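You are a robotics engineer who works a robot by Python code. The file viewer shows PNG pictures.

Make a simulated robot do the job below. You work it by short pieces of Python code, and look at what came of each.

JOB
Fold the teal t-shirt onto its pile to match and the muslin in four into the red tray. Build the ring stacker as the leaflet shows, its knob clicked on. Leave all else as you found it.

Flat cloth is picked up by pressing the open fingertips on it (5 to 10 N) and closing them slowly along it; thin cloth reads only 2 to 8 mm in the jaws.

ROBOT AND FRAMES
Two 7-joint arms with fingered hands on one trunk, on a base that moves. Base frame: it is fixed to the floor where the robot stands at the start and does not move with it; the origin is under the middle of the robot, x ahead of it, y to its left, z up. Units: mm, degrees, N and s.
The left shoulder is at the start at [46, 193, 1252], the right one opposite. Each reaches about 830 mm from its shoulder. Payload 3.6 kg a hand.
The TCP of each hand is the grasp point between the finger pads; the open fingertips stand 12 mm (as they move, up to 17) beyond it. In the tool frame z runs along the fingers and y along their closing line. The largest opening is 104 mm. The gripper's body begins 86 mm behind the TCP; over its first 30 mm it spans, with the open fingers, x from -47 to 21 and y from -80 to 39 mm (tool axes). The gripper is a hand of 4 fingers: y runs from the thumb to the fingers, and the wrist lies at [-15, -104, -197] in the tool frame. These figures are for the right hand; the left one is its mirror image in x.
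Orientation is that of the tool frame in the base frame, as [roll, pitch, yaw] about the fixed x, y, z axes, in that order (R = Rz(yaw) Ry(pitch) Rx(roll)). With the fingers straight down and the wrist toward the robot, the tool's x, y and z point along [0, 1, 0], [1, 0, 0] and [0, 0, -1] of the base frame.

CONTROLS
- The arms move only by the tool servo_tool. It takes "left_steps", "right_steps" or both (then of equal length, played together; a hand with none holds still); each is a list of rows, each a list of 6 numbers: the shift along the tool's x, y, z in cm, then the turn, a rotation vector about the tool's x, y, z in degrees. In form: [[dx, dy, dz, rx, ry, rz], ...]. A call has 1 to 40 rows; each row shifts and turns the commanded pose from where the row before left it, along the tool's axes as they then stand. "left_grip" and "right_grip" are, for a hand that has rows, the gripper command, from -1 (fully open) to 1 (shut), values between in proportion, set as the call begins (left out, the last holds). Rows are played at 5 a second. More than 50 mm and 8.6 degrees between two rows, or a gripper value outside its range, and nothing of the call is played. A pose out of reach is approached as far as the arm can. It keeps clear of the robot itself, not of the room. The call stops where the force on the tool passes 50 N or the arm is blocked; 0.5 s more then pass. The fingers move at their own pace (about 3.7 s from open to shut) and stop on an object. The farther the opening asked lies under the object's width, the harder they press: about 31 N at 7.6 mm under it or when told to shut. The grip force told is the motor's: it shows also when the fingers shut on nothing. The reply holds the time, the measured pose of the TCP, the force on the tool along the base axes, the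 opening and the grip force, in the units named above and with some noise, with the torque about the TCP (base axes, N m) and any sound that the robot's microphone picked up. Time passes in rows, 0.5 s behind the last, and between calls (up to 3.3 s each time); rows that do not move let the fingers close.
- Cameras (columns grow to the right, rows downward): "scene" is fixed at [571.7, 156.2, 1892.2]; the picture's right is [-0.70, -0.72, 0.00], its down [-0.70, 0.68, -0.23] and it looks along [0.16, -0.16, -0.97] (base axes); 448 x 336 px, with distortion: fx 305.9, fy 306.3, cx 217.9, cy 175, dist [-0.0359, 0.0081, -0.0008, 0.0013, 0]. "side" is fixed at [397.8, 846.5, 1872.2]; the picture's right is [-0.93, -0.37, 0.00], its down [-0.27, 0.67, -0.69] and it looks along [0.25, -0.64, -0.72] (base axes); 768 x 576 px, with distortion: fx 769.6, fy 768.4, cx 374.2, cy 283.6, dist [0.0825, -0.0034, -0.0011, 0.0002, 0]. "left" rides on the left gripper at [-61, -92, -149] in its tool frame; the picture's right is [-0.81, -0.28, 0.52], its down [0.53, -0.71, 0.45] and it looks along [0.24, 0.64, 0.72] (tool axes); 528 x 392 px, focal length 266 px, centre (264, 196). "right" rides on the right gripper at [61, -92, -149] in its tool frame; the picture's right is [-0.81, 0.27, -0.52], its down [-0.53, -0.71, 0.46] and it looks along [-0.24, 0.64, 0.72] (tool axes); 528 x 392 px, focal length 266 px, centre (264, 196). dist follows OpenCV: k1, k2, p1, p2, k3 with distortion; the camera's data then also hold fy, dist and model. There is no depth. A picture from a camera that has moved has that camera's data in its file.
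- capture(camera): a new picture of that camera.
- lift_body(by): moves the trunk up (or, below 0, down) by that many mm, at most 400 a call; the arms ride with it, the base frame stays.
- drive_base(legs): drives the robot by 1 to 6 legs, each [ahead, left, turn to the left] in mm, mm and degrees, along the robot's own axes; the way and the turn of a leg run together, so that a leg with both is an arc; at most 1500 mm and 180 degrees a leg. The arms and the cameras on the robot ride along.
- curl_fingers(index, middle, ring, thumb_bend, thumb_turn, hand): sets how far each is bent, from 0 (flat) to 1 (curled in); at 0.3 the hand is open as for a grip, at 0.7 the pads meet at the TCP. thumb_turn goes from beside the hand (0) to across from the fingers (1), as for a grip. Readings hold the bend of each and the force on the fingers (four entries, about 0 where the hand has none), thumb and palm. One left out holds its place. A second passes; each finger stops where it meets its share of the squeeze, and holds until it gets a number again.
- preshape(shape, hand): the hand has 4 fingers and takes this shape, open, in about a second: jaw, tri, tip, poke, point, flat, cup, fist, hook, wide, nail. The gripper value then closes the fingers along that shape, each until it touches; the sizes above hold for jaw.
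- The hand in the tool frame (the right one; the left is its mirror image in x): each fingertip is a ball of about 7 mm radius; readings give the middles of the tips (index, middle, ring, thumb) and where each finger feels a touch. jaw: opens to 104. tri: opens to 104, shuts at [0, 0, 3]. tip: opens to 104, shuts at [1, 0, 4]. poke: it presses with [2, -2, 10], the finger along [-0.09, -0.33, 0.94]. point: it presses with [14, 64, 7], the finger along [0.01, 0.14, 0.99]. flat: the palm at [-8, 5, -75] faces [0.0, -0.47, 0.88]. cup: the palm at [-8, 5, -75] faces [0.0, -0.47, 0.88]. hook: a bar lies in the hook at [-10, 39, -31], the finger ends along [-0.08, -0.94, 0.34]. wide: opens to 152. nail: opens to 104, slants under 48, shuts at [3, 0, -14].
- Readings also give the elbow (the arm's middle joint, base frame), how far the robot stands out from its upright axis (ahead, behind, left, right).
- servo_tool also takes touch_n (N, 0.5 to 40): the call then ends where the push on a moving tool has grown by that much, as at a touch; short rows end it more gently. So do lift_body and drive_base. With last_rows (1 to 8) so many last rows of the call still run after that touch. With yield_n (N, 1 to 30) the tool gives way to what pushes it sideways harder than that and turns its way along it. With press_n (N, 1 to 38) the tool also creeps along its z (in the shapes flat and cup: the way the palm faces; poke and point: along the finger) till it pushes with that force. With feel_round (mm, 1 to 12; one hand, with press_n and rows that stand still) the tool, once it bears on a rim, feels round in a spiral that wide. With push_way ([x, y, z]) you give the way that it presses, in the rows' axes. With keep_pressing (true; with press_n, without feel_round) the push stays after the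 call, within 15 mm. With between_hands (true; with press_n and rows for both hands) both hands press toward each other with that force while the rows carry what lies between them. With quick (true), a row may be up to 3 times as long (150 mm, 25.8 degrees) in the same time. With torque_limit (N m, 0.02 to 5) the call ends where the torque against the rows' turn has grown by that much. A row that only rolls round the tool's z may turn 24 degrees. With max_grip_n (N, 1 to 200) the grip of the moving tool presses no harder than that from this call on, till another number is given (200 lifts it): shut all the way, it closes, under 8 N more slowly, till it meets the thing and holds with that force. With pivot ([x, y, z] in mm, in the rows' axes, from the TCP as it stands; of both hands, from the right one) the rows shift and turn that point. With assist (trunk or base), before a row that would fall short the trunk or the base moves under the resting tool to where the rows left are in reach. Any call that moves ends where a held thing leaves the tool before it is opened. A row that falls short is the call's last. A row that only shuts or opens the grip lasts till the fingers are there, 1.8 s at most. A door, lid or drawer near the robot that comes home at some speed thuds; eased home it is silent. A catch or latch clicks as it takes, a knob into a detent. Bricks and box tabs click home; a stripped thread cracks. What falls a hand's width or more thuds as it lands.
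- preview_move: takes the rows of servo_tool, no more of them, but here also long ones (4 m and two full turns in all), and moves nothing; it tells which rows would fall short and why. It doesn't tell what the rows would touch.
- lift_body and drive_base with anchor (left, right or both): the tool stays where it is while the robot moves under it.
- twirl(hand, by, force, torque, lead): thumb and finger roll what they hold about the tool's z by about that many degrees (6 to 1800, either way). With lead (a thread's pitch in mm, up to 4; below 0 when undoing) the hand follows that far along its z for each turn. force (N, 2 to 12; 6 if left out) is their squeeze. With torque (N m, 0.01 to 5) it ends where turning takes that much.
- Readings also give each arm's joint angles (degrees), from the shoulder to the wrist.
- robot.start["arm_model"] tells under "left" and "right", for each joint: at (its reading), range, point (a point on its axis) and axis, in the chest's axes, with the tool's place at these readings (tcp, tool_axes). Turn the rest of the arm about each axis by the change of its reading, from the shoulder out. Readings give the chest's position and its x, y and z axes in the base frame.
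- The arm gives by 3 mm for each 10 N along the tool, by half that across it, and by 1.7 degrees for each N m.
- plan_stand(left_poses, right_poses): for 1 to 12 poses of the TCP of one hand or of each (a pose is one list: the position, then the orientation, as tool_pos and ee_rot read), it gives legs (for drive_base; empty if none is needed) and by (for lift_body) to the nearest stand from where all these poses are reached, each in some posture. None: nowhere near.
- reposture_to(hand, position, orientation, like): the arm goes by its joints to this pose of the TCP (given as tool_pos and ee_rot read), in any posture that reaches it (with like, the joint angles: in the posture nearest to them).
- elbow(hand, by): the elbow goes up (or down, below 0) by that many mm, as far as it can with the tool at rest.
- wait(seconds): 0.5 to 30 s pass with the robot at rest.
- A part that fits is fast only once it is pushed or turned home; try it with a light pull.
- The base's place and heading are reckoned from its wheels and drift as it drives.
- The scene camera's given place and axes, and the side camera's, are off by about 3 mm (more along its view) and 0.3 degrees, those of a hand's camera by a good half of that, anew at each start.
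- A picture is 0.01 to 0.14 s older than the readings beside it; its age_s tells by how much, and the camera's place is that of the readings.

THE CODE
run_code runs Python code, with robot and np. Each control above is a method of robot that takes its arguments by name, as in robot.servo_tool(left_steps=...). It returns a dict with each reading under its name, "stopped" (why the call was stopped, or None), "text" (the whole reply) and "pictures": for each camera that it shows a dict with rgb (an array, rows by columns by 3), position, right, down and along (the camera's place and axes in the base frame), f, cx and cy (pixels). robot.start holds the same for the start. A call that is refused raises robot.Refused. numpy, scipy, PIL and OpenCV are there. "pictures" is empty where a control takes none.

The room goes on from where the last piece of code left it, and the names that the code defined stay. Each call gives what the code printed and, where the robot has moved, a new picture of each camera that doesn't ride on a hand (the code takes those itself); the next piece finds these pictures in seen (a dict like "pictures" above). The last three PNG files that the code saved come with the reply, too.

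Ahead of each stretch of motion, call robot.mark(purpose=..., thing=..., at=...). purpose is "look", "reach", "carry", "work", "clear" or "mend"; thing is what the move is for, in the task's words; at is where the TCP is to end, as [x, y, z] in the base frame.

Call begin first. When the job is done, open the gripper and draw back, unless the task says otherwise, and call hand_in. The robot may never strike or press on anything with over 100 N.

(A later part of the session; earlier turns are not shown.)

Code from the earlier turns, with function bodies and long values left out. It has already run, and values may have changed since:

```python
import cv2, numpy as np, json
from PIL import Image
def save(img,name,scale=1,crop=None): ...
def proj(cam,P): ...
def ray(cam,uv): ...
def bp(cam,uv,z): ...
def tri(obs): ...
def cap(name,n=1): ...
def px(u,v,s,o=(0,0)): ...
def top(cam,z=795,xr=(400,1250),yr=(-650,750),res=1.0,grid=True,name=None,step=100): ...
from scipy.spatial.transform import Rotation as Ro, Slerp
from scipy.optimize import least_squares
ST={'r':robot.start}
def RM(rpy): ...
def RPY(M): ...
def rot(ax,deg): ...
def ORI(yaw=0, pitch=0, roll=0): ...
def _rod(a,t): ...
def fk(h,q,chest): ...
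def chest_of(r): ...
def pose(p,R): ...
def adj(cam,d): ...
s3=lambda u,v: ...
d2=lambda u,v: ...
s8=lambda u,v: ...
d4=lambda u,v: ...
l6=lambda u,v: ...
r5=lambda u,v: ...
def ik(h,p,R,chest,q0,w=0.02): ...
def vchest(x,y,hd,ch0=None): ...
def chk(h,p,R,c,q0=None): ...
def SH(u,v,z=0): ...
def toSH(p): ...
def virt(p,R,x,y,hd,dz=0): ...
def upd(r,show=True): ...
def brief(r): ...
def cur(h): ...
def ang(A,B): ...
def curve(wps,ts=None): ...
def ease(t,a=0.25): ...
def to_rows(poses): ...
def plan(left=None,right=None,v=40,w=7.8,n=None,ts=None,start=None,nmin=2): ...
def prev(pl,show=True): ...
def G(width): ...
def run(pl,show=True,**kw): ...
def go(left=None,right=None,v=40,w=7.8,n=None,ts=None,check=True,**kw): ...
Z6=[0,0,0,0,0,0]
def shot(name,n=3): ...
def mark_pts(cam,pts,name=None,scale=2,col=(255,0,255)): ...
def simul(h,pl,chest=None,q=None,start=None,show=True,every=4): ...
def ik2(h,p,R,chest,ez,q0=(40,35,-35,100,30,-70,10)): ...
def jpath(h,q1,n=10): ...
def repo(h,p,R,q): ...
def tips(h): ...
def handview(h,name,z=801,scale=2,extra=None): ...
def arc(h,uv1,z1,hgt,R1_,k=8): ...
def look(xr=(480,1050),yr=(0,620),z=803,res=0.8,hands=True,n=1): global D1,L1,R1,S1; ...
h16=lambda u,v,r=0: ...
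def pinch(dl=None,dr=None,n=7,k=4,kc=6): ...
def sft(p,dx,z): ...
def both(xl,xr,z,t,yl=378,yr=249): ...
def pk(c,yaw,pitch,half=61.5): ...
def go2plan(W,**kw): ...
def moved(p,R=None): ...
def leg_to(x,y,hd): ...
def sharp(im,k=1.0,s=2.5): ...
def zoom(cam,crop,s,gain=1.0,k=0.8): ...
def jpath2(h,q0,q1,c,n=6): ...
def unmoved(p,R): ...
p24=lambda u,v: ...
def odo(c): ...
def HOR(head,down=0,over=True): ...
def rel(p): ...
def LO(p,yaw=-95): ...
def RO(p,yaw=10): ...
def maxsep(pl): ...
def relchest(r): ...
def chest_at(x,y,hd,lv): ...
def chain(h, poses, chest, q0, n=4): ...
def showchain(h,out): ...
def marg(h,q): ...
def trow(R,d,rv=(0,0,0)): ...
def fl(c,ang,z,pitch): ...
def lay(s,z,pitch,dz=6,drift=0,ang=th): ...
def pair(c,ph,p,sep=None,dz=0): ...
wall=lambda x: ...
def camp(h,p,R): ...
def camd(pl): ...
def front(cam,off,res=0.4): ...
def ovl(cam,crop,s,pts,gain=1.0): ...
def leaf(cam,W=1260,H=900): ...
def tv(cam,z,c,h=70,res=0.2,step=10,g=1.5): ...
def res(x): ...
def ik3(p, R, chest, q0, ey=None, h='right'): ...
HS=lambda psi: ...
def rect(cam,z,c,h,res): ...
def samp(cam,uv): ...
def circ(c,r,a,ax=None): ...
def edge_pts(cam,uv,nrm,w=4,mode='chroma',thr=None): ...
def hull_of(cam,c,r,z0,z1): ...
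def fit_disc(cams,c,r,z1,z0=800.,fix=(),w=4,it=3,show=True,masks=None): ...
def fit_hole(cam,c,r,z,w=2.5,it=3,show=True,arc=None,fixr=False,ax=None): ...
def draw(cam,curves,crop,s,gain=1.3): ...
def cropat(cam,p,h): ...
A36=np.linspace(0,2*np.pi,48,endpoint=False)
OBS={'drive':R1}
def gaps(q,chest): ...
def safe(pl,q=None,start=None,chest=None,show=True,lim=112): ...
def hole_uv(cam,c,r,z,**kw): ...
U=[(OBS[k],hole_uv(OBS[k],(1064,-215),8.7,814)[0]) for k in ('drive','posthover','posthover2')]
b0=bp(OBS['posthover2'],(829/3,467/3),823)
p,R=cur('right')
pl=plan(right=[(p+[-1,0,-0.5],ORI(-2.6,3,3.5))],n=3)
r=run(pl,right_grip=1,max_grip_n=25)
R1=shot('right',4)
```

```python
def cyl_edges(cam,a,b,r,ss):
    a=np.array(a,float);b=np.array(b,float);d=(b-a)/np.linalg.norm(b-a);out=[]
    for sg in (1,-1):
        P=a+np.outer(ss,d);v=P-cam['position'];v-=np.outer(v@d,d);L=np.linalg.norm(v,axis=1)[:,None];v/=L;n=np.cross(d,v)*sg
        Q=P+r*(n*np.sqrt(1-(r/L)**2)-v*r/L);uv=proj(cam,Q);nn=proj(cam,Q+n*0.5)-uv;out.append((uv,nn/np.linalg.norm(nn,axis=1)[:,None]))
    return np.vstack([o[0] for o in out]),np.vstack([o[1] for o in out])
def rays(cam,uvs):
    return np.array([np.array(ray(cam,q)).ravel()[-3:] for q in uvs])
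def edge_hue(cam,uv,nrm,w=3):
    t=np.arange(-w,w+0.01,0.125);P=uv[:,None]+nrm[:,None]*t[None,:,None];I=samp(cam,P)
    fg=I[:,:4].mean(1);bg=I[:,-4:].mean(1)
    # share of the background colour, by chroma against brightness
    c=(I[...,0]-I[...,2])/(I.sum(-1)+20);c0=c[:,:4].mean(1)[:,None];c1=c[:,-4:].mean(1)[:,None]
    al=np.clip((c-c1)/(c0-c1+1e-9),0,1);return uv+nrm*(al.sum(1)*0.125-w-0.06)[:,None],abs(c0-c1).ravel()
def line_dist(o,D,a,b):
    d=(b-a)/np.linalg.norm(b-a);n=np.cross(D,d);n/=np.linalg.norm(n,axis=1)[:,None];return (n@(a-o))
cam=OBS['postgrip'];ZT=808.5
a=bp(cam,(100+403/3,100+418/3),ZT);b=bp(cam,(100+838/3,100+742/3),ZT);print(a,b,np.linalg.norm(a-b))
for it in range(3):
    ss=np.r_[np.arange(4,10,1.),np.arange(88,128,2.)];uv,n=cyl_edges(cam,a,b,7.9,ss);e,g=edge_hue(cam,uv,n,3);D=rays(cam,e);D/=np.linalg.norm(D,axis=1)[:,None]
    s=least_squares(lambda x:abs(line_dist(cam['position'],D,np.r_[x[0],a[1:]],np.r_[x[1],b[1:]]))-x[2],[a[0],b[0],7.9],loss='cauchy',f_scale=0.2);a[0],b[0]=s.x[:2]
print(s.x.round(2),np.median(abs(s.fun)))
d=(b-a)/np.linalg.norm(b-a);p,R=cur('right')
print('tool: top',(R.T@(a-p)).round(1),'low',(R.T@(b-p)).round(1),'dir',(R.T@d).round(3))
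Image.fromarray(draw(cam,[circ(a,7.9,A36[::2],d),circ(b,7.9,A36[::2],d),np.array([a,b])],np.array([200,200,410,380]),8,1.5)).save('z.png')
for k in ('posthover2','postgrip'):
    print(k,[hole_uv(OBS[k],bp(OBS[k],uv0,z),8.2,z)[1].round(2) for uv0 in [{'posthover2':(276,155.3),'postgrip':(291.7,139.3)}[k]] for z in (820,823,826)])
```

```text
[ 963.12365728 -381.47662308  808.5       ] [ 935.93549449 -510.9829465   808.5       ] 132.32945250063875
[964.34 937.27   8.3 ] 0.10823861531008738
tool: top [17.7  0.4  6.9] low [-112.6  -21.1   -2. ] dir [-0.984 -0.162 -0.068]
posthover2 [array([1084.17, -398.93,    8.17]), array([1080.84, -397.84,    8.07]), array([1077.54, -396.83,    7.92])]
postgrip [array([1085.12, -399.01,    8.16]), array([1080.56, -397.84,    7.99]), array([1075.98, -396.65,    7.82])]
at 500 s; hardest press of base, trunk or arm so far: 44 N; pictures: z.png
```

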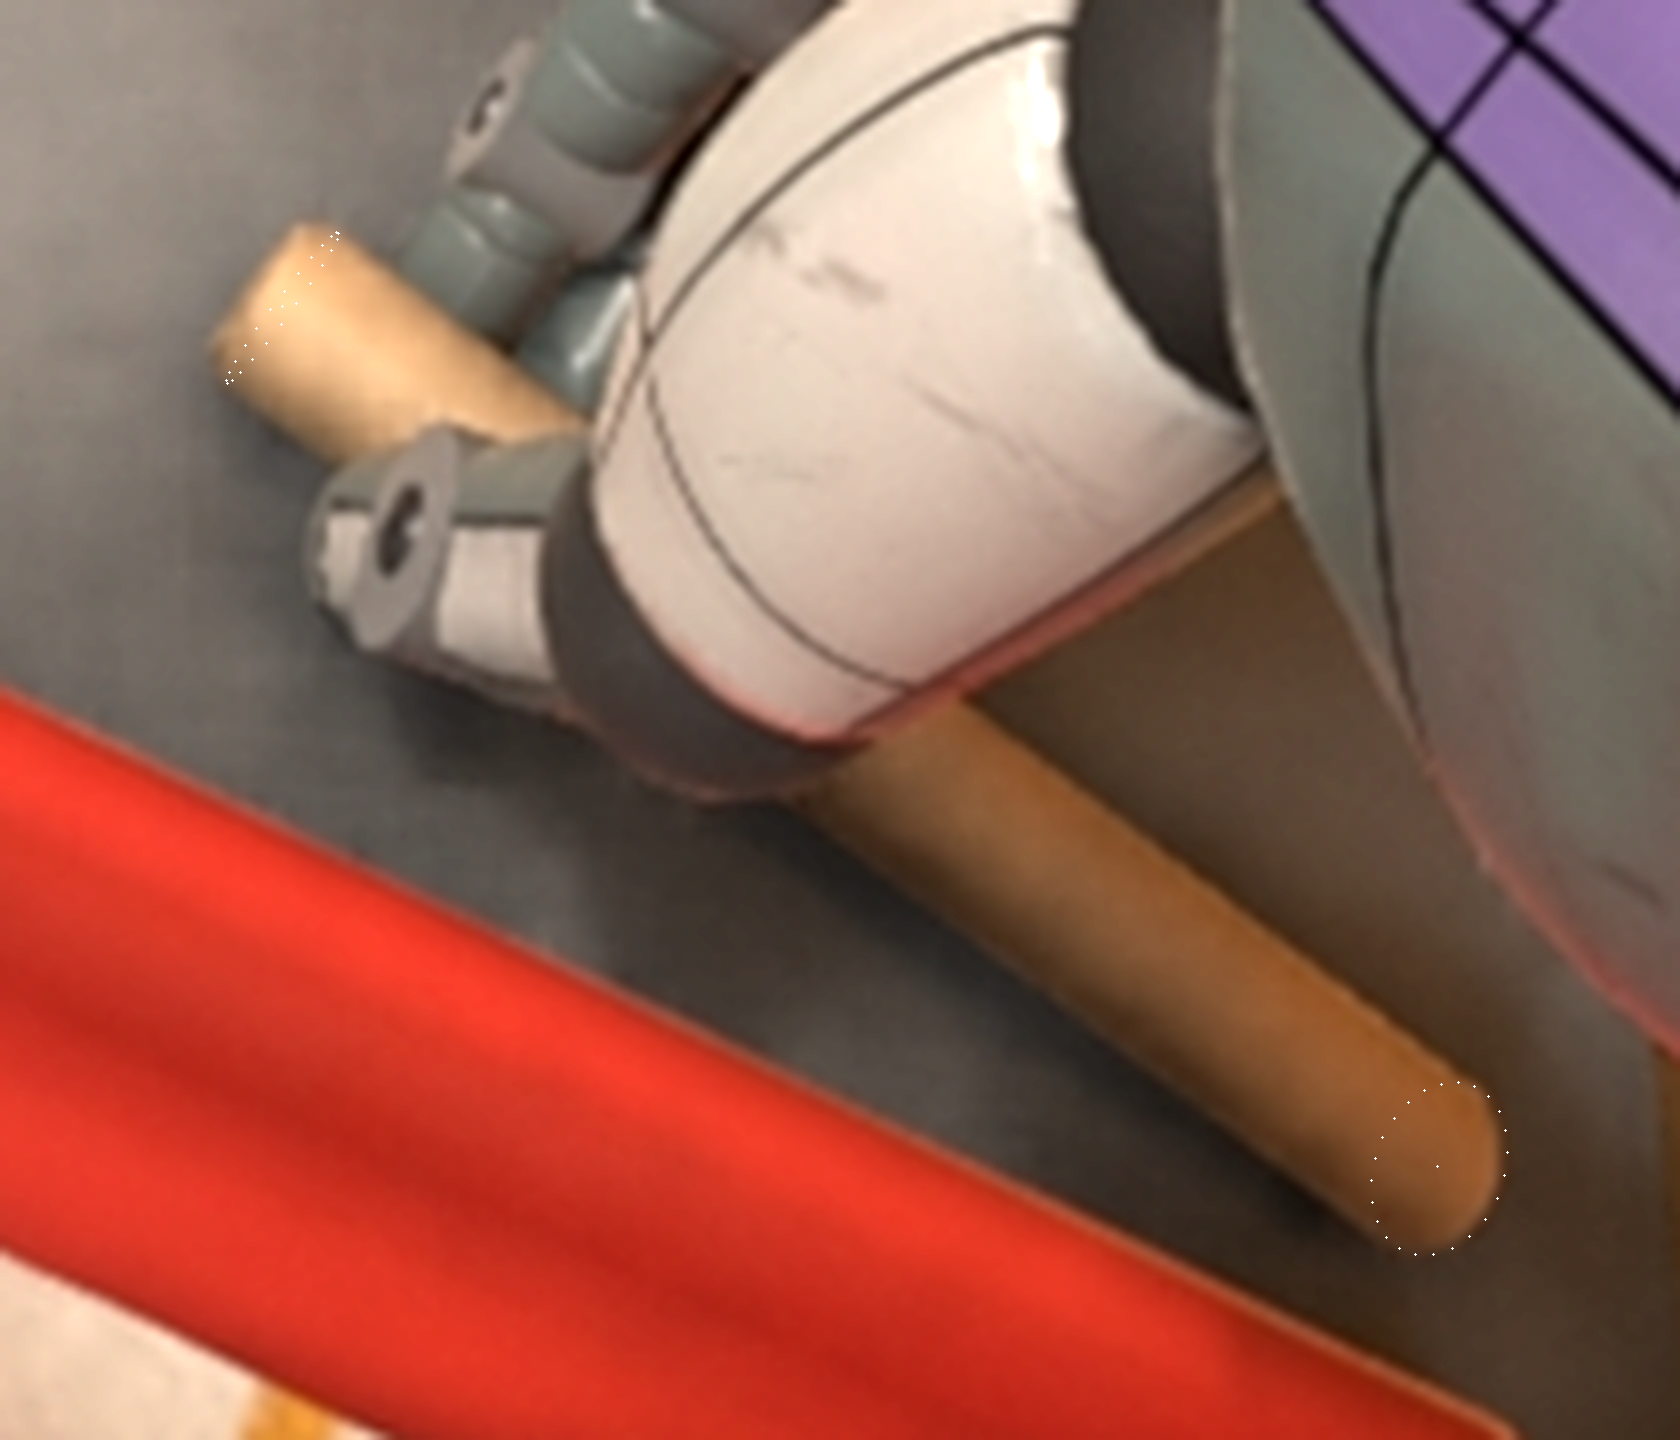

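```python
PLOW=np.array([-113.5,-21.2,-2.0]);PDIR=np.array([-0.984,-0.162,-0.068]);PDIR/=np.linalg.norm(PDIR);HOLE=np.array([1081.3,-398.0,822.5])
def upright(d_tool,psi,R0=None):
    R0=HS(psi) if R0 is None else R0;w=R0@d_tool;ax=np.cross(w,[0,0,-1.]);return Ro.from_rotvec(ax/np.linalg.norm(ax)*np.arcsin(np.linalg.norm(ax))).as_matrix()@R0
HP=np.array([[-47,74,0],[-47,39,-86],[-47,-80,-100],[21,-80,-100],[21,39,-100],[61,-92,-149],[-35,10,5],[-55,-104,-197]])
def sweep(pl,extra):
    p,R=cur('right');o=[]
    for row in pl['right_steps']:
        p=p+R@np.array(row[:3])*10;R=R@Ro.from_rotvec(np.radians(row[3:])).as_matrix();H=HP@R.T+p
        o.append((p.round(),(p+R@extra).round(),'hand low',H[:,2].min().round(),'wallgap',round(min(h[1]-7-wall(h[0]) for h in H))))
    return o
p,R=cur('right')
for psi in (10,20,30):
    Rf=upright(PDIR,psi);pf=HOLE+[0,0,22]-Rf@PLOW
    sl=Slerp([0,1],Ro.from_matrix([R,Rf]))
    pl=plan(right=[(p+[3,0,30],R),((985,-397,915),sl(0.25).as_matrix()),((1035,-394,972),sl(0.7).as_matrix()),(pf,Rf)],v=40,w=8)
    print(psi,pf.round(1),len(pl['right_steps']));safe(pl)
    if psi==20:
        for o in sweep(pl,PLOW)[::2]: print('  ',*o)
        simul('right',pl,every=3)
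```

```text
10 [1076.  -401.5  959.8] 19
safe True gaps elbow/bulb/wrist [139. 128. 111.] lowest [961. 939. 915.] margin 16.0 err 0.0 end q [35. -1. 20. 67. 43. 23. 35.] elbow [ 586. -298.  976.]
20 [1076.7 -402.4  959.8] 19
safe True gaps elbow/bulb/wrist [139. 124.  99.] lowest [963. 940. 915.] margin 21.0 err 0.0 end q [31. 14.  3. 68. 61. 23. 37.] elbow [ 577. -373.  978.]
   [ 963. -400.  819.] [ 937. -512.  813.] hand low 812.0 wallgap 86
   [ 967. -399.  850.] [ 940. -511.  842.] hand low 843.0 wallgap 84
   [ 976. -398.  890.] [ 941. -504.  861.] hand low 879.0 wallgap 71
   [ 988. -397.  922.] [ 949. -491.  868.] hand low 905.0 wallgap 65
   [1004. -395.  948.] [ 964. -473.  872.] hand low 926.0 wallgap 66
   [1021. -394.  967.] [ 987. -452.  872.] hand low 940.0 wallgap 64
   [1039. -394.  972.] [1015. -430.  865.] hand low 937.0 wallgap 68
   [1058. -397.  969.] [1049. -411.  855.] hand low 912.0 wallgap 74
   [1072. -401.  963.] [1073. -401.  847.] hand low 885.0 wallgap 79
   [1077. -402.  960.] [1081. -398.  844.] hand low 875.0 wallgap 81
r 0 [ 963. -400.  819.] [ 28.  17.  13.  88.  18. -62.  -1.] 0.0 [ 563. -395.  978.]
r 3 [ 970. -399.  869.] [ 28.  16.  16.  95.  21. -66.   2.] 0.0 [ 563. -395.  979.]
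r 6 [ 988. -397.  922.] [ 26.  11.  25. 100.  28. -58.   8.] 0.0 [ 551. -371.  969.]
r 9 [1012. -395.  958.] [ 27.   3.  31. 100.  34. -45.  11.] 0.0 [ 549. -333.  964.]
r 12 [1039. -394.  972.] [ 29.  -2.  32.  92.  48. -24.   9.] 0.0 [ 552. -306.  964.]
r 15 [1066. -399.  966.] [28. 12. 10. 76. 63. 12. 26.] 0.0 [ 559. -368.  971.]
r 18 [1077. -402.  960.] [31. 14.  3. 68. 61. 23. 37.] 0.0 [ 577. -373.  978.]
30 [1077.5 -403.1  959.8] 18
safe True gaps elbow/bulb/wrist [138. 117.  84.] lowest [967. 947. 915.] margin 16.0 err 0.0 end q [ 44.  -7.  52.  66. 100. -33. -41.] elbow [ 619. -273.  994.]
at 500 s; hardest press of base, trunk or arm so far: 44 N; pictures: none, as the robot has not moved
```

```python
robot.mark(purpose='mend',thing='ring stacker post (grip it at a better angle)',at=[964,-393,813])
p,R=cur('right')
pl=plan(right=[(p+[1,0,2],R),((964,-393,815),ORI(-10,1,-12))],n=4);pl['right_steps']=[Z6]+pl['right_steps']
if safe(pl) and prev(pl):
    r=run(pl,right_grip=G(27))
    R1=shot('right',2);Image.fromarray(zoom(R1,(100,100,400,392),3,1.5)).save('h.png')
    print(tips('right').round(1),{k:v for k,v in ST['r'].items() if 'bend' in k or 'curl' in k})
```

```text
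safe True gaps elbow/bulb/wrist [142. 133. 126.] lowest [ 975.  994. 1005.] margin 34.0 err 0.0 end q [ 31.  11.   6.  88. -10. -67.  11.] elbow [ 575. -358.  975.]
rows 5 every row is in reach
t 502.4 stopped: None
  l [772.6, 335.0, 965.2] [158.1, 0.0, 113.6] F [-0.5, -1.2, 0.2] w 24.1 gf 0.1 q [-15, 74, 8, 124, 6, -46, 76] elb [343.0, 363.0, 1182.0]
  r [964.1, -393.3, 814.3] [178.9, 12.1, 79.5] F [-0.3, 0.0, -0.3] w 28.6 gf 0.0 q [31, 12, 4, 88, -9, -68, 12] elb [575.0, -362.1, 975.0]
  * right joints allow a turn about the tool's z of : [100.0, -110.0]
  * hardest press of base, trunk or arm so far : 44 N
  * stops so far : 1
[[ 985.5 -391.6  809.2]
 [ 982.6 -408.7  812.8]
 [ 979.3 -424.7  820. ]
 [ 943.  -389.8  810.7]] {'left_bend': [0.62, 0.62, 0.61, 0.61, 1.0], 'right_bend': [0.6, 0.6, 0.59, 0.59, 1.0]}
at 502 s; hardest press of base, trunk or arm so far: 44 N; pictures: scene, side, h.png
```

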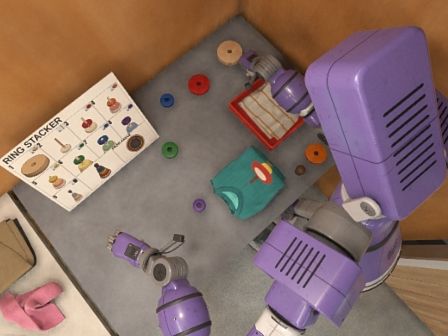

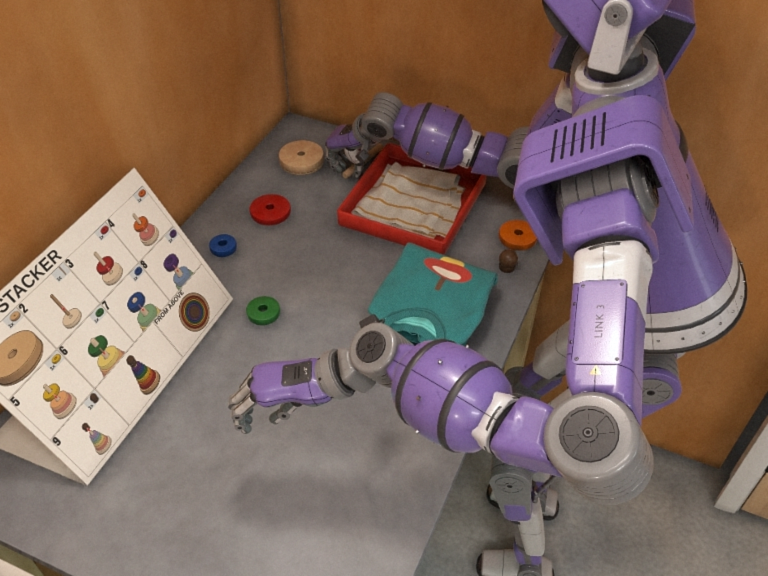

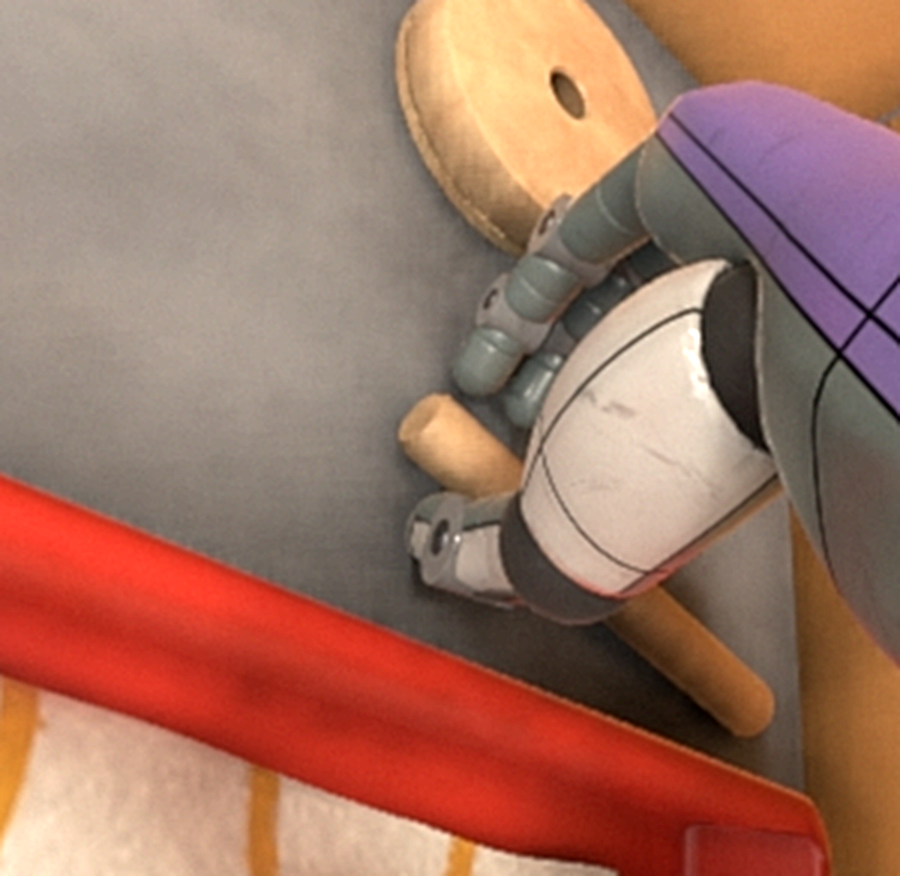

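```python
robot.mark(purpose='reach',thing='ring stacker post',at=[964,-393,814])
r=upd(robot.curl_fingers(hand='right',index=0.78,middle=0.78,thumb_bend=0.78))
R1=shot('right',4);OBS['postgrip2']=R1;Image.fromarray(zoom(R1,(100,100,400,392),3,1.5)).save('h.png')
print(tips('right').round(1),ST['r']['right_fingertips'],ST['r']['right_bend']);print(r['text'])
```

```text
t 503.5 stopped: None
  l [772.1, 335.2, 965.1] [158.1, 0.0, 113.6] F [-0.3, -1.3, 0.2] w 24.1 gf 0.1 q [-15, 74, 8, 124, 6, -46, 76] elb [343.0, 363.0, 1182.0]
  r [964.2, -393.5, 815.6] [178.7, 12.1, 79.5] F [-1.8, -0.5, 3.8] w 11.3 gf 21.3 q [31, 12, 4, 88, -9, -68, 12] elb [575.0, -363.0, 975.0]
  * left_mean force : [-0.35, -1.29, 0.07]
  * right_mean force : [-1.08, -0.26, 2.47]
  * right_touch : [[9.6, 17.6, 8.2], [-6.2, 10.7, 7.7], None, [2.9, -1.8, 3.9]]
  * hardest press of base, trunk or arm so far : 44 N
  * stops so far : 1
[[ 984.8 -391.1  809.5]
 [ 974.6 -406.7  816.1]
 [ 979.4 -424.9  821.4]
 [ 959.  -388.8  812.5]] [[7.3, 19.7, 5.1], [-10.9, 12.6, 2.1], [-28.7, 20.7, 0.7], [4.2, -6.0, 2.1]] [0.59, 0.67, 0.59, 0.74, 1.0]
time: 503.5
left_tool_pos: [772.1, 335.2, 965.1]
left_ee_rot: [158.1, 0.0, 113.6]
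left_wrist_force: [-0.3, -1.3, 0.2]
left_mean force: [-0.35, -1.29, 0.07]
left_torque: [0.13, -0.02, 0.15]
left_gripper_width: 24.1
left_finger_force: 0.1
left_shape: jaw
left_bend: [0.62, 0.62, 0.61, 0.61, 1.0]
left_finger forces: [0.0, 0.1, 0.0, 0.0, 0.0, 0.0]
left_fingertips: [[-6.1, 17.6, 4.0], [11.2, 17.7, 2.9], [27.9, 19.2, 0.0], [-0.3, -19.9, 2.8]]
left_joint angles: [-14.7, 74.4, 8.1, 124.1, 6.4, -46.5, 76.4]
left_elbow: [343.0, 363.0, 1182.0]
right_tool_pos: [964.2, -393.5, 815.6]
right_ee_rot: [178.7, 12.1, 79.5]
right_wrist_force: [-1.8, -0.5, 3.8]
right_mean force: [-1.08, -0.26, 2.47]
right_torque: [0.02, -0.15, -0.01]
right_gripper_width: 11.3
right_finger_force: 21.3
right_shape: fingers
right_bend: [0.59, 0.67, 0.59, 0.74, 1.0]
right_finger forces: [13.6, 10.6, 0.0, 0.0, 18.5, 0.1]
right_fingertips: [[7.3, 19.7, 5.1], [-10.9, 12.6, 2.1], [-28.7, 20.7, 0.7], [4.2, -6.0, 2.1]]
right_touch: [[9.6, 17.6, 8.2], [-6.2, 10.7, 7.7], -, [2.9, -1.8, 3.9]]
right_joint angles: [30.8, 11.7, 4.5, 88.0, -9.3, -67.6, 12.1]
right_elbow: [575.0, -363.0, 975.0]
trunk travel left (down, up): [-489.0, 47.0]
robot x, y, heading: [397.4, -128.1, 8.7]
stands out: [570.0, 260.0, 570.0, 400.0]
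chest position: [417.5, -125.6, 1271.1]
chest axes: [[0.9432, 0.1479, -0.2976], [-0.155, 0.9879, -0.0001], [0.294, 0.0463, 0.9547]]
hardest press of base, trunk or arm so far: 44 N
stops so far: 1
at 504 s; hardest press of base, trunk or arm so far: 44 N; pictures: scene, side, h.png
```

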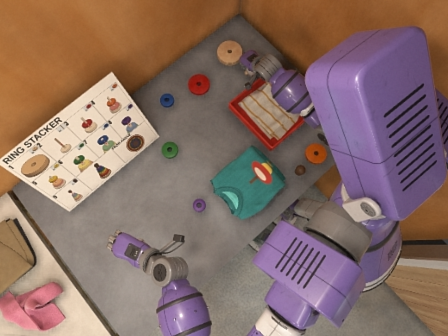

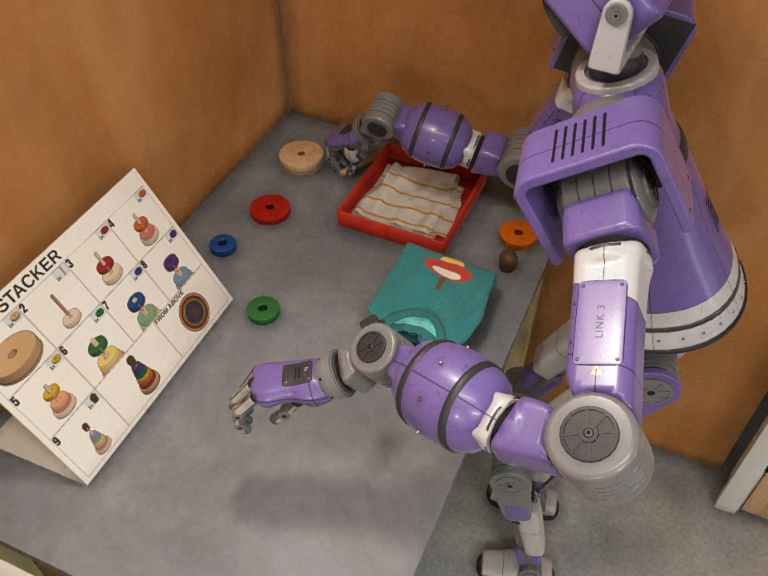

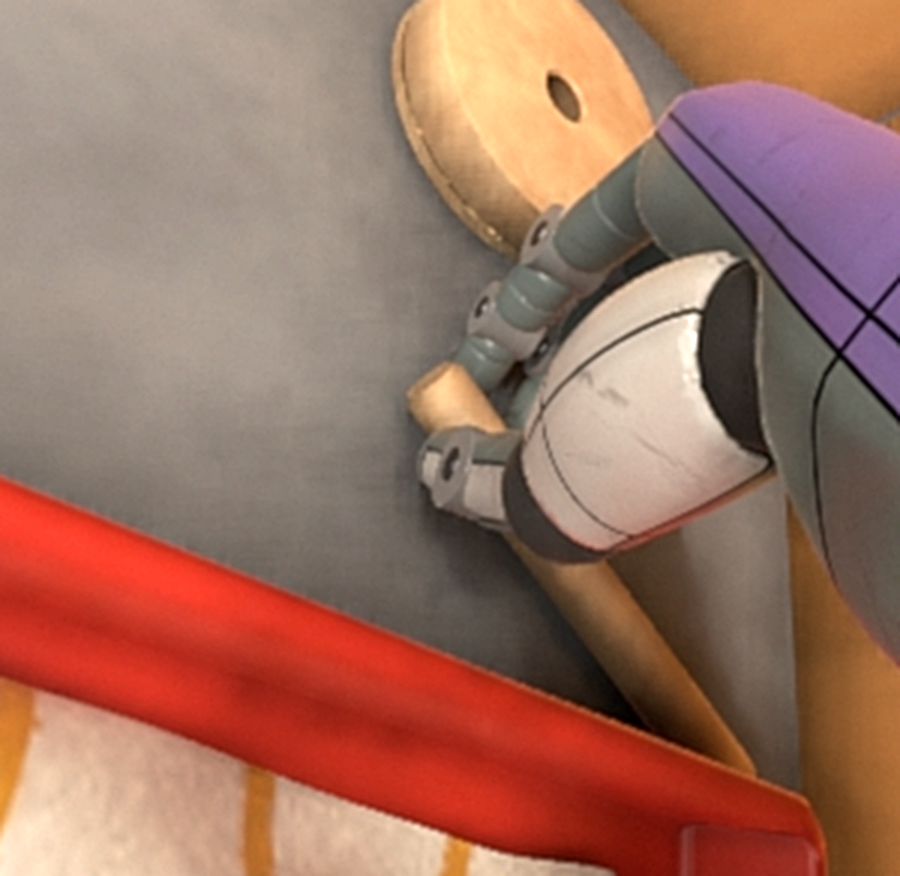

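```python
robot.mark(purpose='carry',thing='ring stacker post',at=[1078,-400,965])
p,R=cur('right')
pl=plan(right=[(p+[10,0,6],rot([0,0,1],3)@R),(p+[20,2,48],rot([0,0,1],8)@R)],v=14)
if safe(pl) and prev(pl):
    r=run(pl)
    R1=shot('right',4);OBS['postlift']=R1;S1=shot('scene',4);D1=shot('side',4);L1=shot('left',2)
    Image.fromarray(zoom(R1,(150,120,450,392),3,1.5)).save('h.png')
    Image.fromarray(np.hstack([zoom(D1,(280,90,400,190),8,1.3),zoom(S1,(210,25,300,100),800/75,1.3)])).save('z.png')
    print(ST['r']['right_fingertips'],ST['r']['right_finger forces'])
```

```text
safe True gaps elbow/bulb/wrist [158. 176. 189.] lowest [ 976.  996. 1010.] margin 35.0 err 0.0 end q [ 35.  16.   4.  91.  -1. -72.   3.] elbow [ 596. -380.  988.]
rows 7 every row is in reach
t 505.3 stopped: None
  l [772.5, 335.1, 965.1] [158.2, 0.0, 113.6] F [0.0, -1.1, 0.0] w 24.1 gf 0.1 q [-15, 74, 8, 124, 6, -46, 76] elb [343.0, 363.0, 1182.0]
  r [984.2, -391.3, 861.9] [179.0, 11.9, 87.7] F [-0.3, 0.1, -0.4] w 10.8 gf 17.9 q [35, 16, 4, 91, 0, -72, 3] elb [597.0, -380.0, 988.0]
  * right_touch : [[8.7, 18.3, 4.5], [-7.2, 10.4, 8.6], None, [4.0, 1.4, 3.0]]
  * right joints allow a turn about the tool's z of : [110.0, -100.0]
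  * hardest press of base, trunk or arm so far : 44 N
  * stops so far : 1
[[6.3, 22.3, 6.3], [-11.3, 13.8, 1.7], [-28.7, 20.7, 0.7], [5.0, -3.2, -0.2]] [8.6, 9.1, 0.0, 0.0, 17.5, 0.0]
at 505 s; hardest press of base, trunk or arm so far: 44 N; pictures: scene, side, h.png, z.png
```

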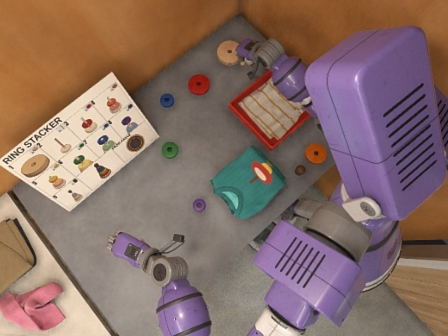

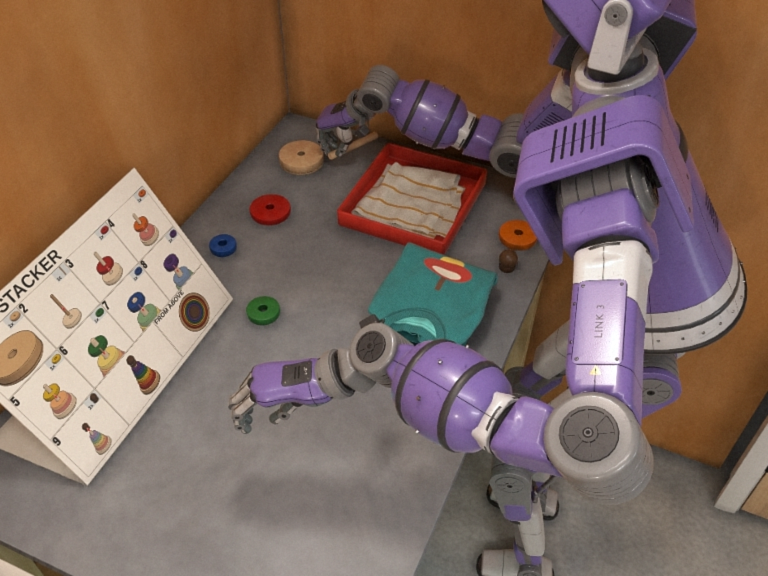

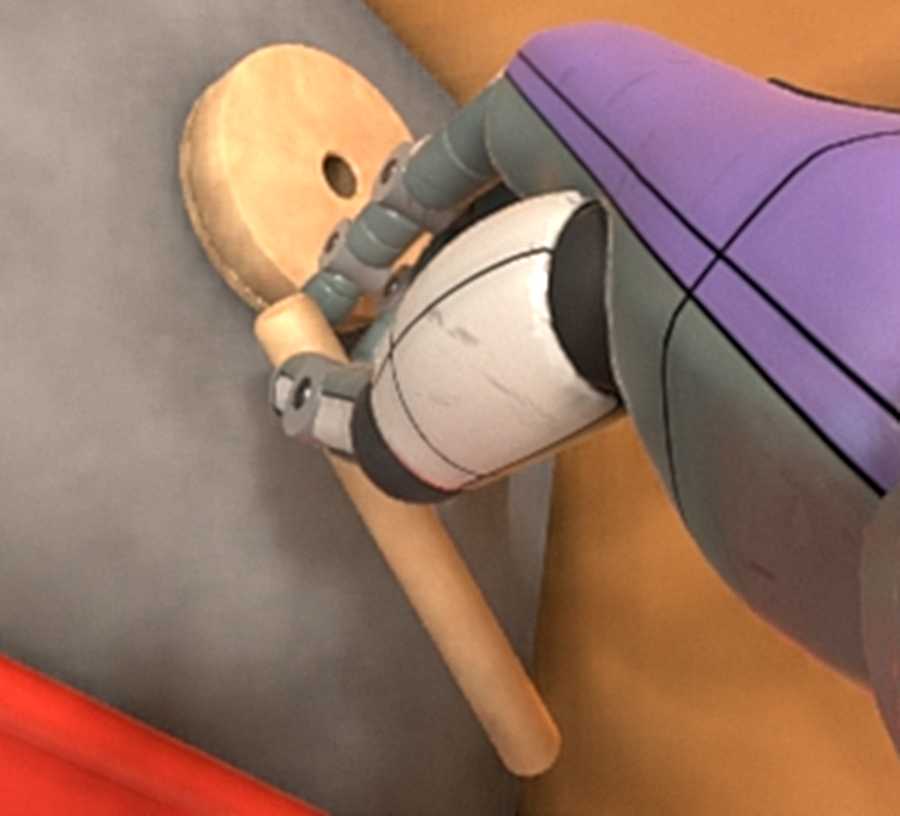

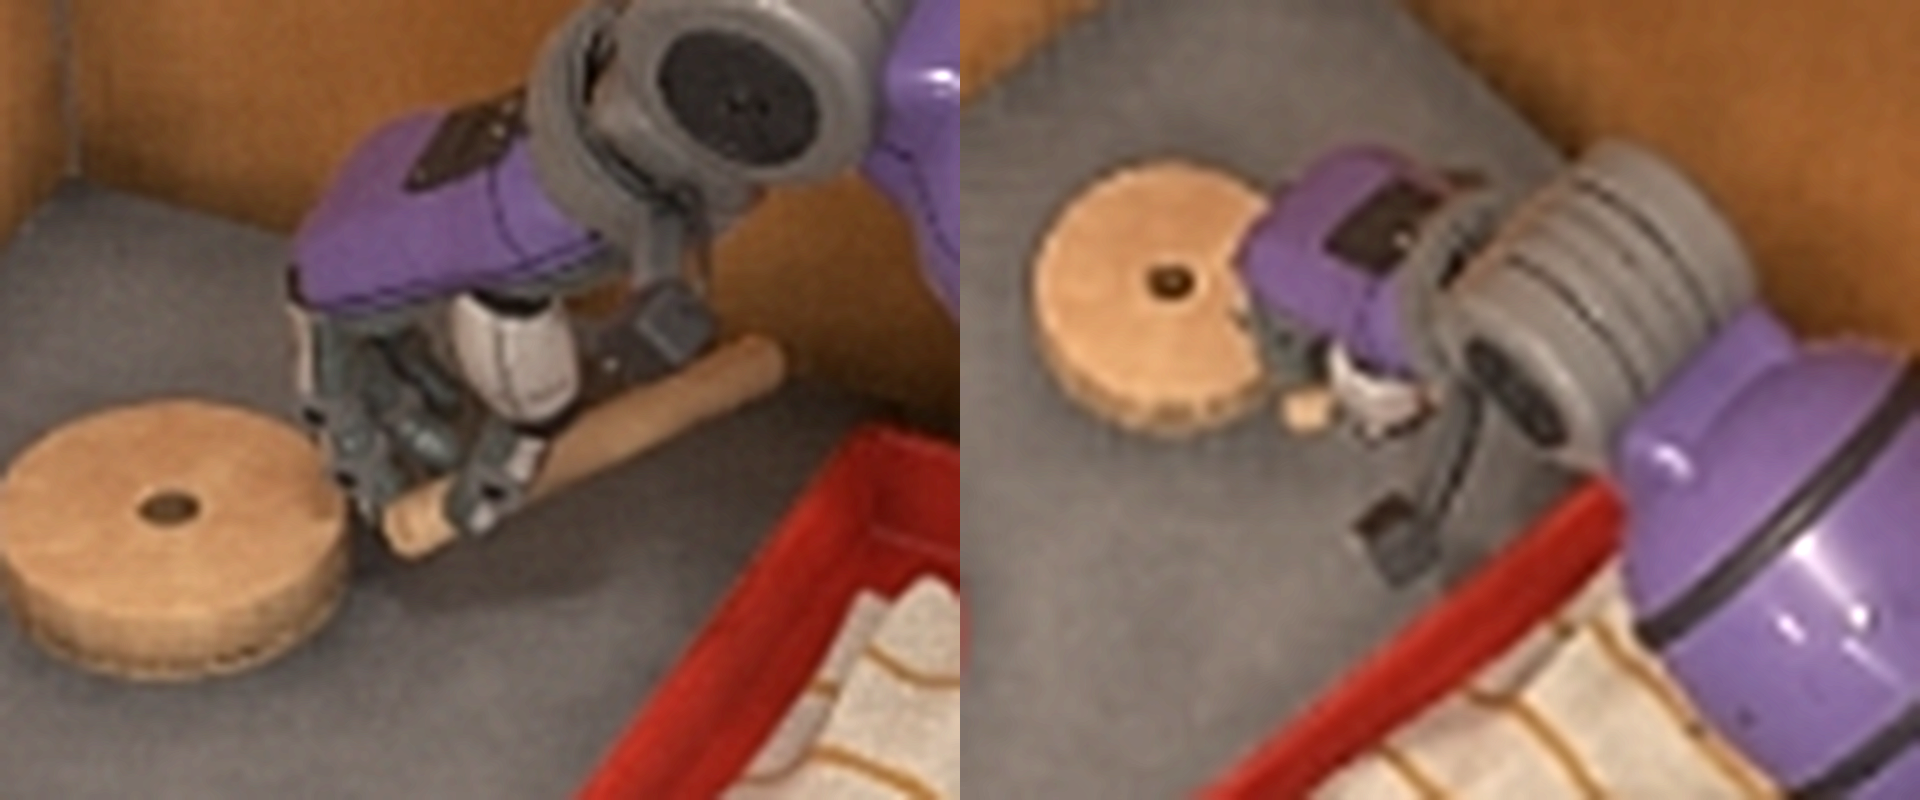

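```python
def w2o(c,off):
    d=dict(c);d['position']=c['position']+off;return d
cam=OBS['postlift']
# fixed-camera offset from the base's hole seen now
uvh=(280+169/8-0.44,90+508/8-0.44);dS=HOLE-bp(D1,uvh,822.5);print('side offset',dS.round(1));Ds=w2o(D1,dS)
dC=HOLE-bp(S1,(210+(1168-960)/10.667-0.45,25+282/10.667-0.45),822.5);print('scene offset',dC.round(1))
ta=(150+281/3-0.33,120+310/3-0.33);tb=(150+531/3-0.33,120+747/3-0.33)
a,e1=tri([(cam,ta),(Ds,(280+400/8-0.44,90+532/8-0.44))]);b,e2=tri([(cam,tb),(Ds,(280+762/8-0.44,90+362/8-0.44))])
print(a,e1,b,e2,np.linalg.norm(a-b))
p,R=cur('right');d=(b-a)/np.linalg.norm(b-a);print('tool top',(R.T@(a-p)).round(1),'low',(R.T@(b-p)).round(1),(R.T@d).round(3))
Image.fromarray(draw(cam,[circ(a,7.9,A36[::2],d),circ(b,7.9,A36[::2],d),np.array([a,b])],np.array([200,200,380,390]),7,1.5)).save('z.png')
```

```text
side offset [9.5 7.  0. ]
scene offset [8.6 6.9 0. ]
[1000.2 -378.2  850.7] [0. 0.] [ 938.9 -490.9  848.7] [0.4 0.4] 128.30814471419967
tool top [15.7 15.3  8.4] low [-96.4 -41.9  33.1] [-0.874 -0.446  0.192]
at 505 s; hardest press of base, trunk or arm so far: 44 N; pictures: z.png
```

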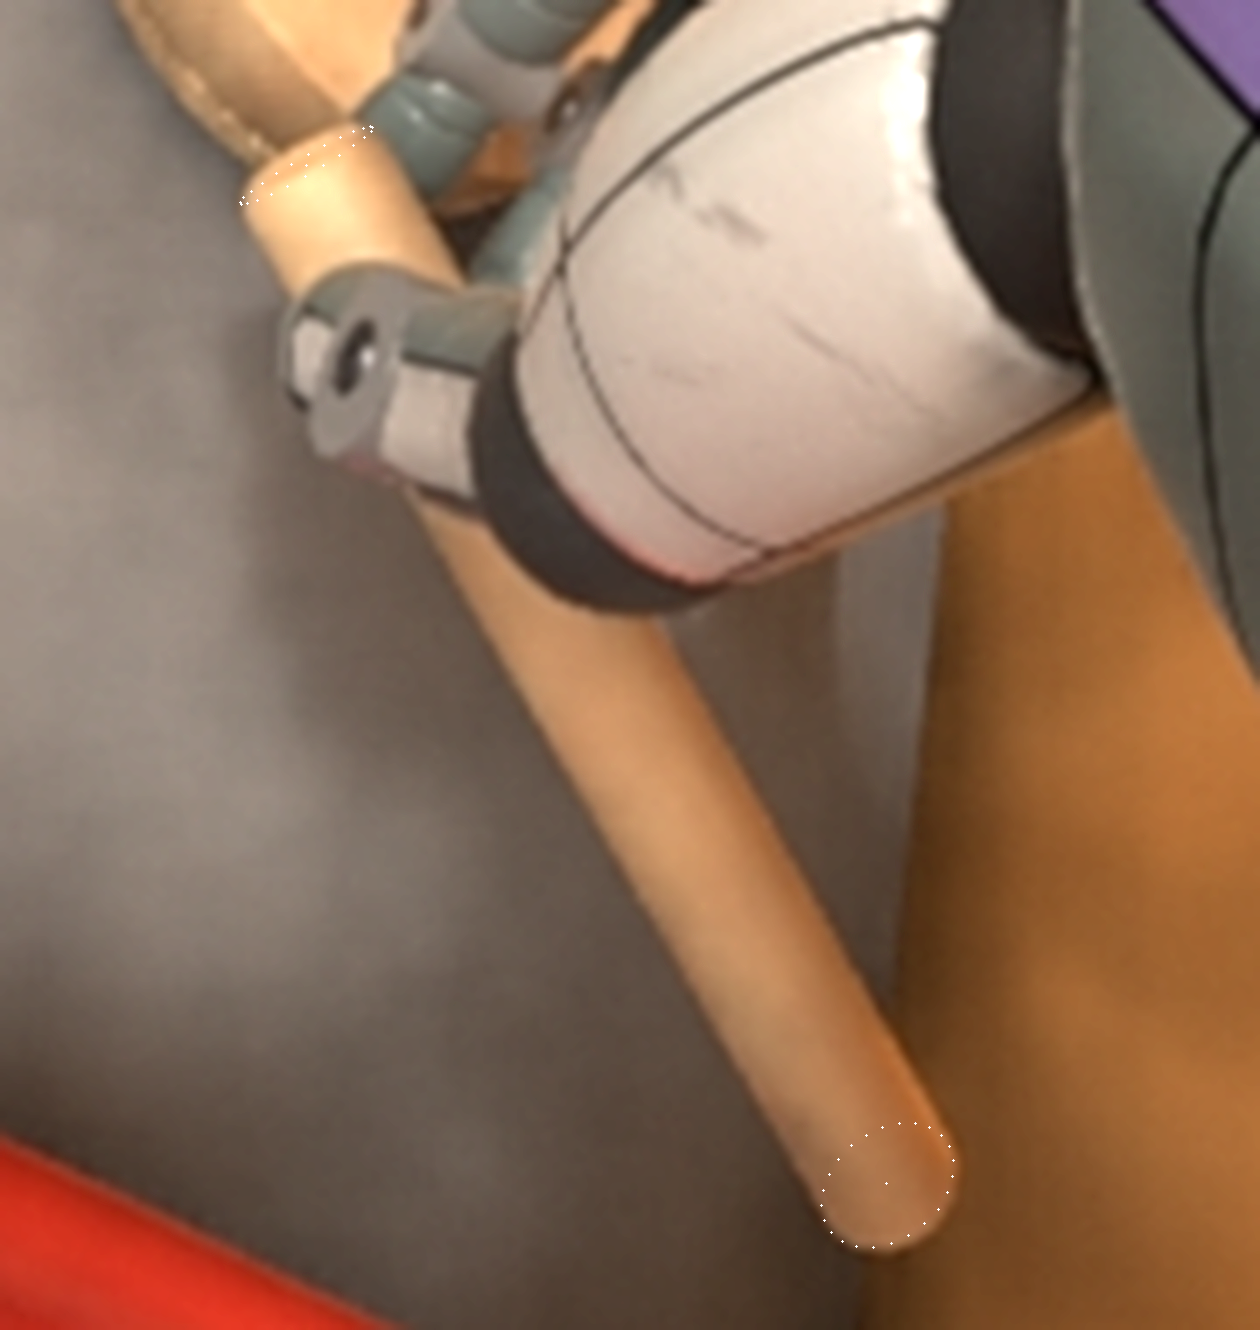

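```python
PLOW=np.array([-101,-40.5,38.]);PDIR=PLOW-[15.7,15.3,8.4];PLEN=np.linalg.norm(PDIR);PDIR/=PLEN;print(PLEN,PDIR)
p,R=cur('right');PL={}
for psi in (0,15,30):
    Rf=upright(PDIR,psi);pf=HOLE+[0,0,24]-Rf@PLOW
    sl=Slerp([0,1],Ro.from_matrix([R,Rf]))
    pl=plan(right=[((1000,-392,915),sl(0.22).as_matrix()),((1040,-394,972),sl(0.65).as_matrix()),(pf,Rf)],v=40,w=7.5);PL[psi]=pl
    print(psi,pf.round(1),len(pl['right_steps']),'wrist',(pf+Rf@[-15,-104,-197]).round(),'cam',camp('right',pf,Rf).round());safe(pl)
    q,st=safe.end;safe(plan(right=[(pf-[0,0,45],Rf)],start={'right':st}),q,st)
    if psi==15:
        for o in sweep(pl,PLOW)[::2]: print('  ',*o)
        simul('right',pl,every=3)
```

```text
132.69773924223426 [-0.87944226 -0.42050453  0.22306333]
0 [1068.9 -390.3  960.8] 19 wrist [ 869. -293.  948.] cam [ 933. -274. 1009.]
safe True gaps elbow/bulb/wrist [158. 173. 175.] lowest [966. 973. 948.] margin 0.0 err 1.0 end q [ 44. -22.  45.  75.  12.  17.  16.] elbow [ 603. -193. 1010.]
safe True gaps elbow/bulb/wrist [319. 282. 256.] lowest [1001.  942.  903.] margin 4.0 err 0.0 end q [ 43. -17.  43.  63.  12.  26.  21.] elbow [ 606. -218. 1001.]
15 [1067.3 -393.8  960.8] 18 wrist [ 849. -351.  948.] cam [ 906. -317. 1009.]
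safe True gaps elbow/bulb/wrist [157. 164. 153.] lowest [966. 958. 948.] margin 15.0 err 0.0 end q [34. -8. 30. 80. 14.  5. 33.] elbow [ 573. -266.  974.]
safe True gaps elbow/bulb/wrist [252. 219. 197.] lowest [972. 931. 903.] margin 17.0 err 0.0 end q [33. -5. 27. 69. 15. 14. 36.] elbow [ 575. -285.  972.]
   [ 985. -391.  864.] [ 940. -496.  846.] hand low 866.0 wallgap 117
   [ 989. -392.  882.] [ 942. -493.  853.] hand low 883.0 wallgap 113
   [ 999. -392.  912.] [ 950. -484.  863.] hand low 909.0 wallgap 105
   [1012. -393.  939.] [ 966. -472.  869.] hand low 931.0 wallgap 97
   [1026. -394.  962.] [ 987. -457.  874.] hand low 949.0 wallgap 87
   [1040. -394.  972.] [1013. -439.  870.] hand low 954.0 wallgap 81
   [1052. -394.  971.] [1041. -422.  860.] hand low 947.0 wallgap 80
   [1062. -394.  967.] [1066. -406.  852.] hand low 923.0 wallgap 79
   [1067. -394.  962.] [1080. -399.  847.] hand low 910.0 wallgap 79
r 0 [ 985. -391.  864.] [ 35.  16.   4.  91.   0. -72.   3.] 0.0 [ 596. -380.  987.]
r 3 [ 993. -392.  897.] [ 33.  14.   9.  97.   2. -69.   8.] 0.0 [ 585. -376.  982.]
r 6 [1012. -393.  939.] [ 30.   9.  17. 102.   5. -58.  15.] 0.0 [ 570. -357.  972.]
r 9 [1033. -394.  969.] [ 30.   2.  23. 102.   6. -42.  22.] 0.0 [ 563. -322.  967.]
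r 12 [1052. -394.  971.] [ 31.  -5.  28.  94.   8. -20.  27.] 0.0 [ 560. -283.  968.]
r 15 [1065. -394.  964.] [33. -8. 30. 83. 13.  0. 32.] 0.0 [ 570. -267.  973.]
r 17 [1067. -394.  961.] [34. -8. 30. 80. 14.  5. 33.] 0.0 [ 573. -266.  974.]
30 [1066.7 -397.6  960.8] 17 wrist [ 844. -413.  948.] cam [ 891. -365. 1009.]
safe True gaps elbow/bulb/wrist [141. 137. 119.] lowest [967. 959. 948.] margin 29.0 err 0.0 end q [27. 17.  8. 78. 57.  6. 20.] elbow [ 556. -395.  976.]
safe True gaps elbow/bulb/wrist [118. 128. 135.] lowest [982. 937. 903.] margin 42.0 err 0.0 end q [28. 23. -4. 67. 54. 19. 32.] elbow [ 567. -418.  987.]
at 505 s; hardest press of base, trunk or arm so far: 44 N; pictures: none, as the robot has not moved
```

```python
psi=11;Rf=upright(PDIR,psi);pf=HOLE+[0,0,24]-Rf@PLOW;sl=Slerp([0,1],Ro.from_matrix([R,Rf]))
pl=plan(right=[((1000,-392,915),sl(0.22).as_matrix()),((1040,-393,972),sl(0.65).as_matrix()),(pf,Rf)],v=40,w=7.5)
robot.mark(purpose='carry',thing='ring stacker post (into the base)',at=[float(v) for v in (pf-[0,0,42]).round()])
if safe(pl) and prev(pl):
    r=run(pl)
    R1=shot('right',6);OBS['posthov']=R1;S1=shot('scene',4);D1=shot('side',4);L1=shot('left',4)
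    Image.fromarray(zoom(R1,(150,120,450,392),4,1.5)).save('h.png')
    Image.fromarray(np.hstack([zoom(D1,(250,60,370,190),7,1.3),zoom(S1,(195,5,285,96),10,1.3)])).save('z.png')
    print(ST['r']['right_fingertips'],ST['r']['right_finger forces'])
```

```text
safe True gaps elbow/bulb/wrist [157. 167. 160.] lowest [966. 962. 948.] margin 9.0 err 0.0 end q [ 37. -14.  36.  79.   4.   7.  35.] elbow [ 582. -238.  983.]
rows 18 every row is in reach
t 509.4 stopped: None
  l [772.5, 335.0, 965.1] [158.2, 0.0, 113.6] F [-0.3, -1.2, -0.1] w 24.1 gf 0.1 q [-15, 74, 8, 124, 6, -46, 76] elb [343.0, 363.0, 1182.0]
  r [1068.1, -392.8, 960.7] [117.6, -61.4, 73.3] F [0.9, -1.0, -0.5] w 10.8 gf 18.1 q [38, -14, 37, 79, -5, 7, 44] elb [584.0, -234.0, 985.0]
  * right_touch : [[9.1, 17.5, 4.4], [-6.6, 11.8, 9.3], None, [4.3, 1.5, 3.2]]
  * right joints allow a turn about the tool's z of : [10.0, -280.0]
  * hardest press of base, trunk or arm so far : 44 N
  * stops so far : 1
[[6.3, 22.3, 6.3], [-11.3, 13.8, 1.7], [-28.7, 20.7, 0.7], [5.0, -3.2, -0.2]] [8.4, 9.2, 0.0, 0.1, 17.5, 0.1]
at 509 s; hardest press of base, trunk or arm so far: 44 N; pictures: scene, side, h.png, z.png
```

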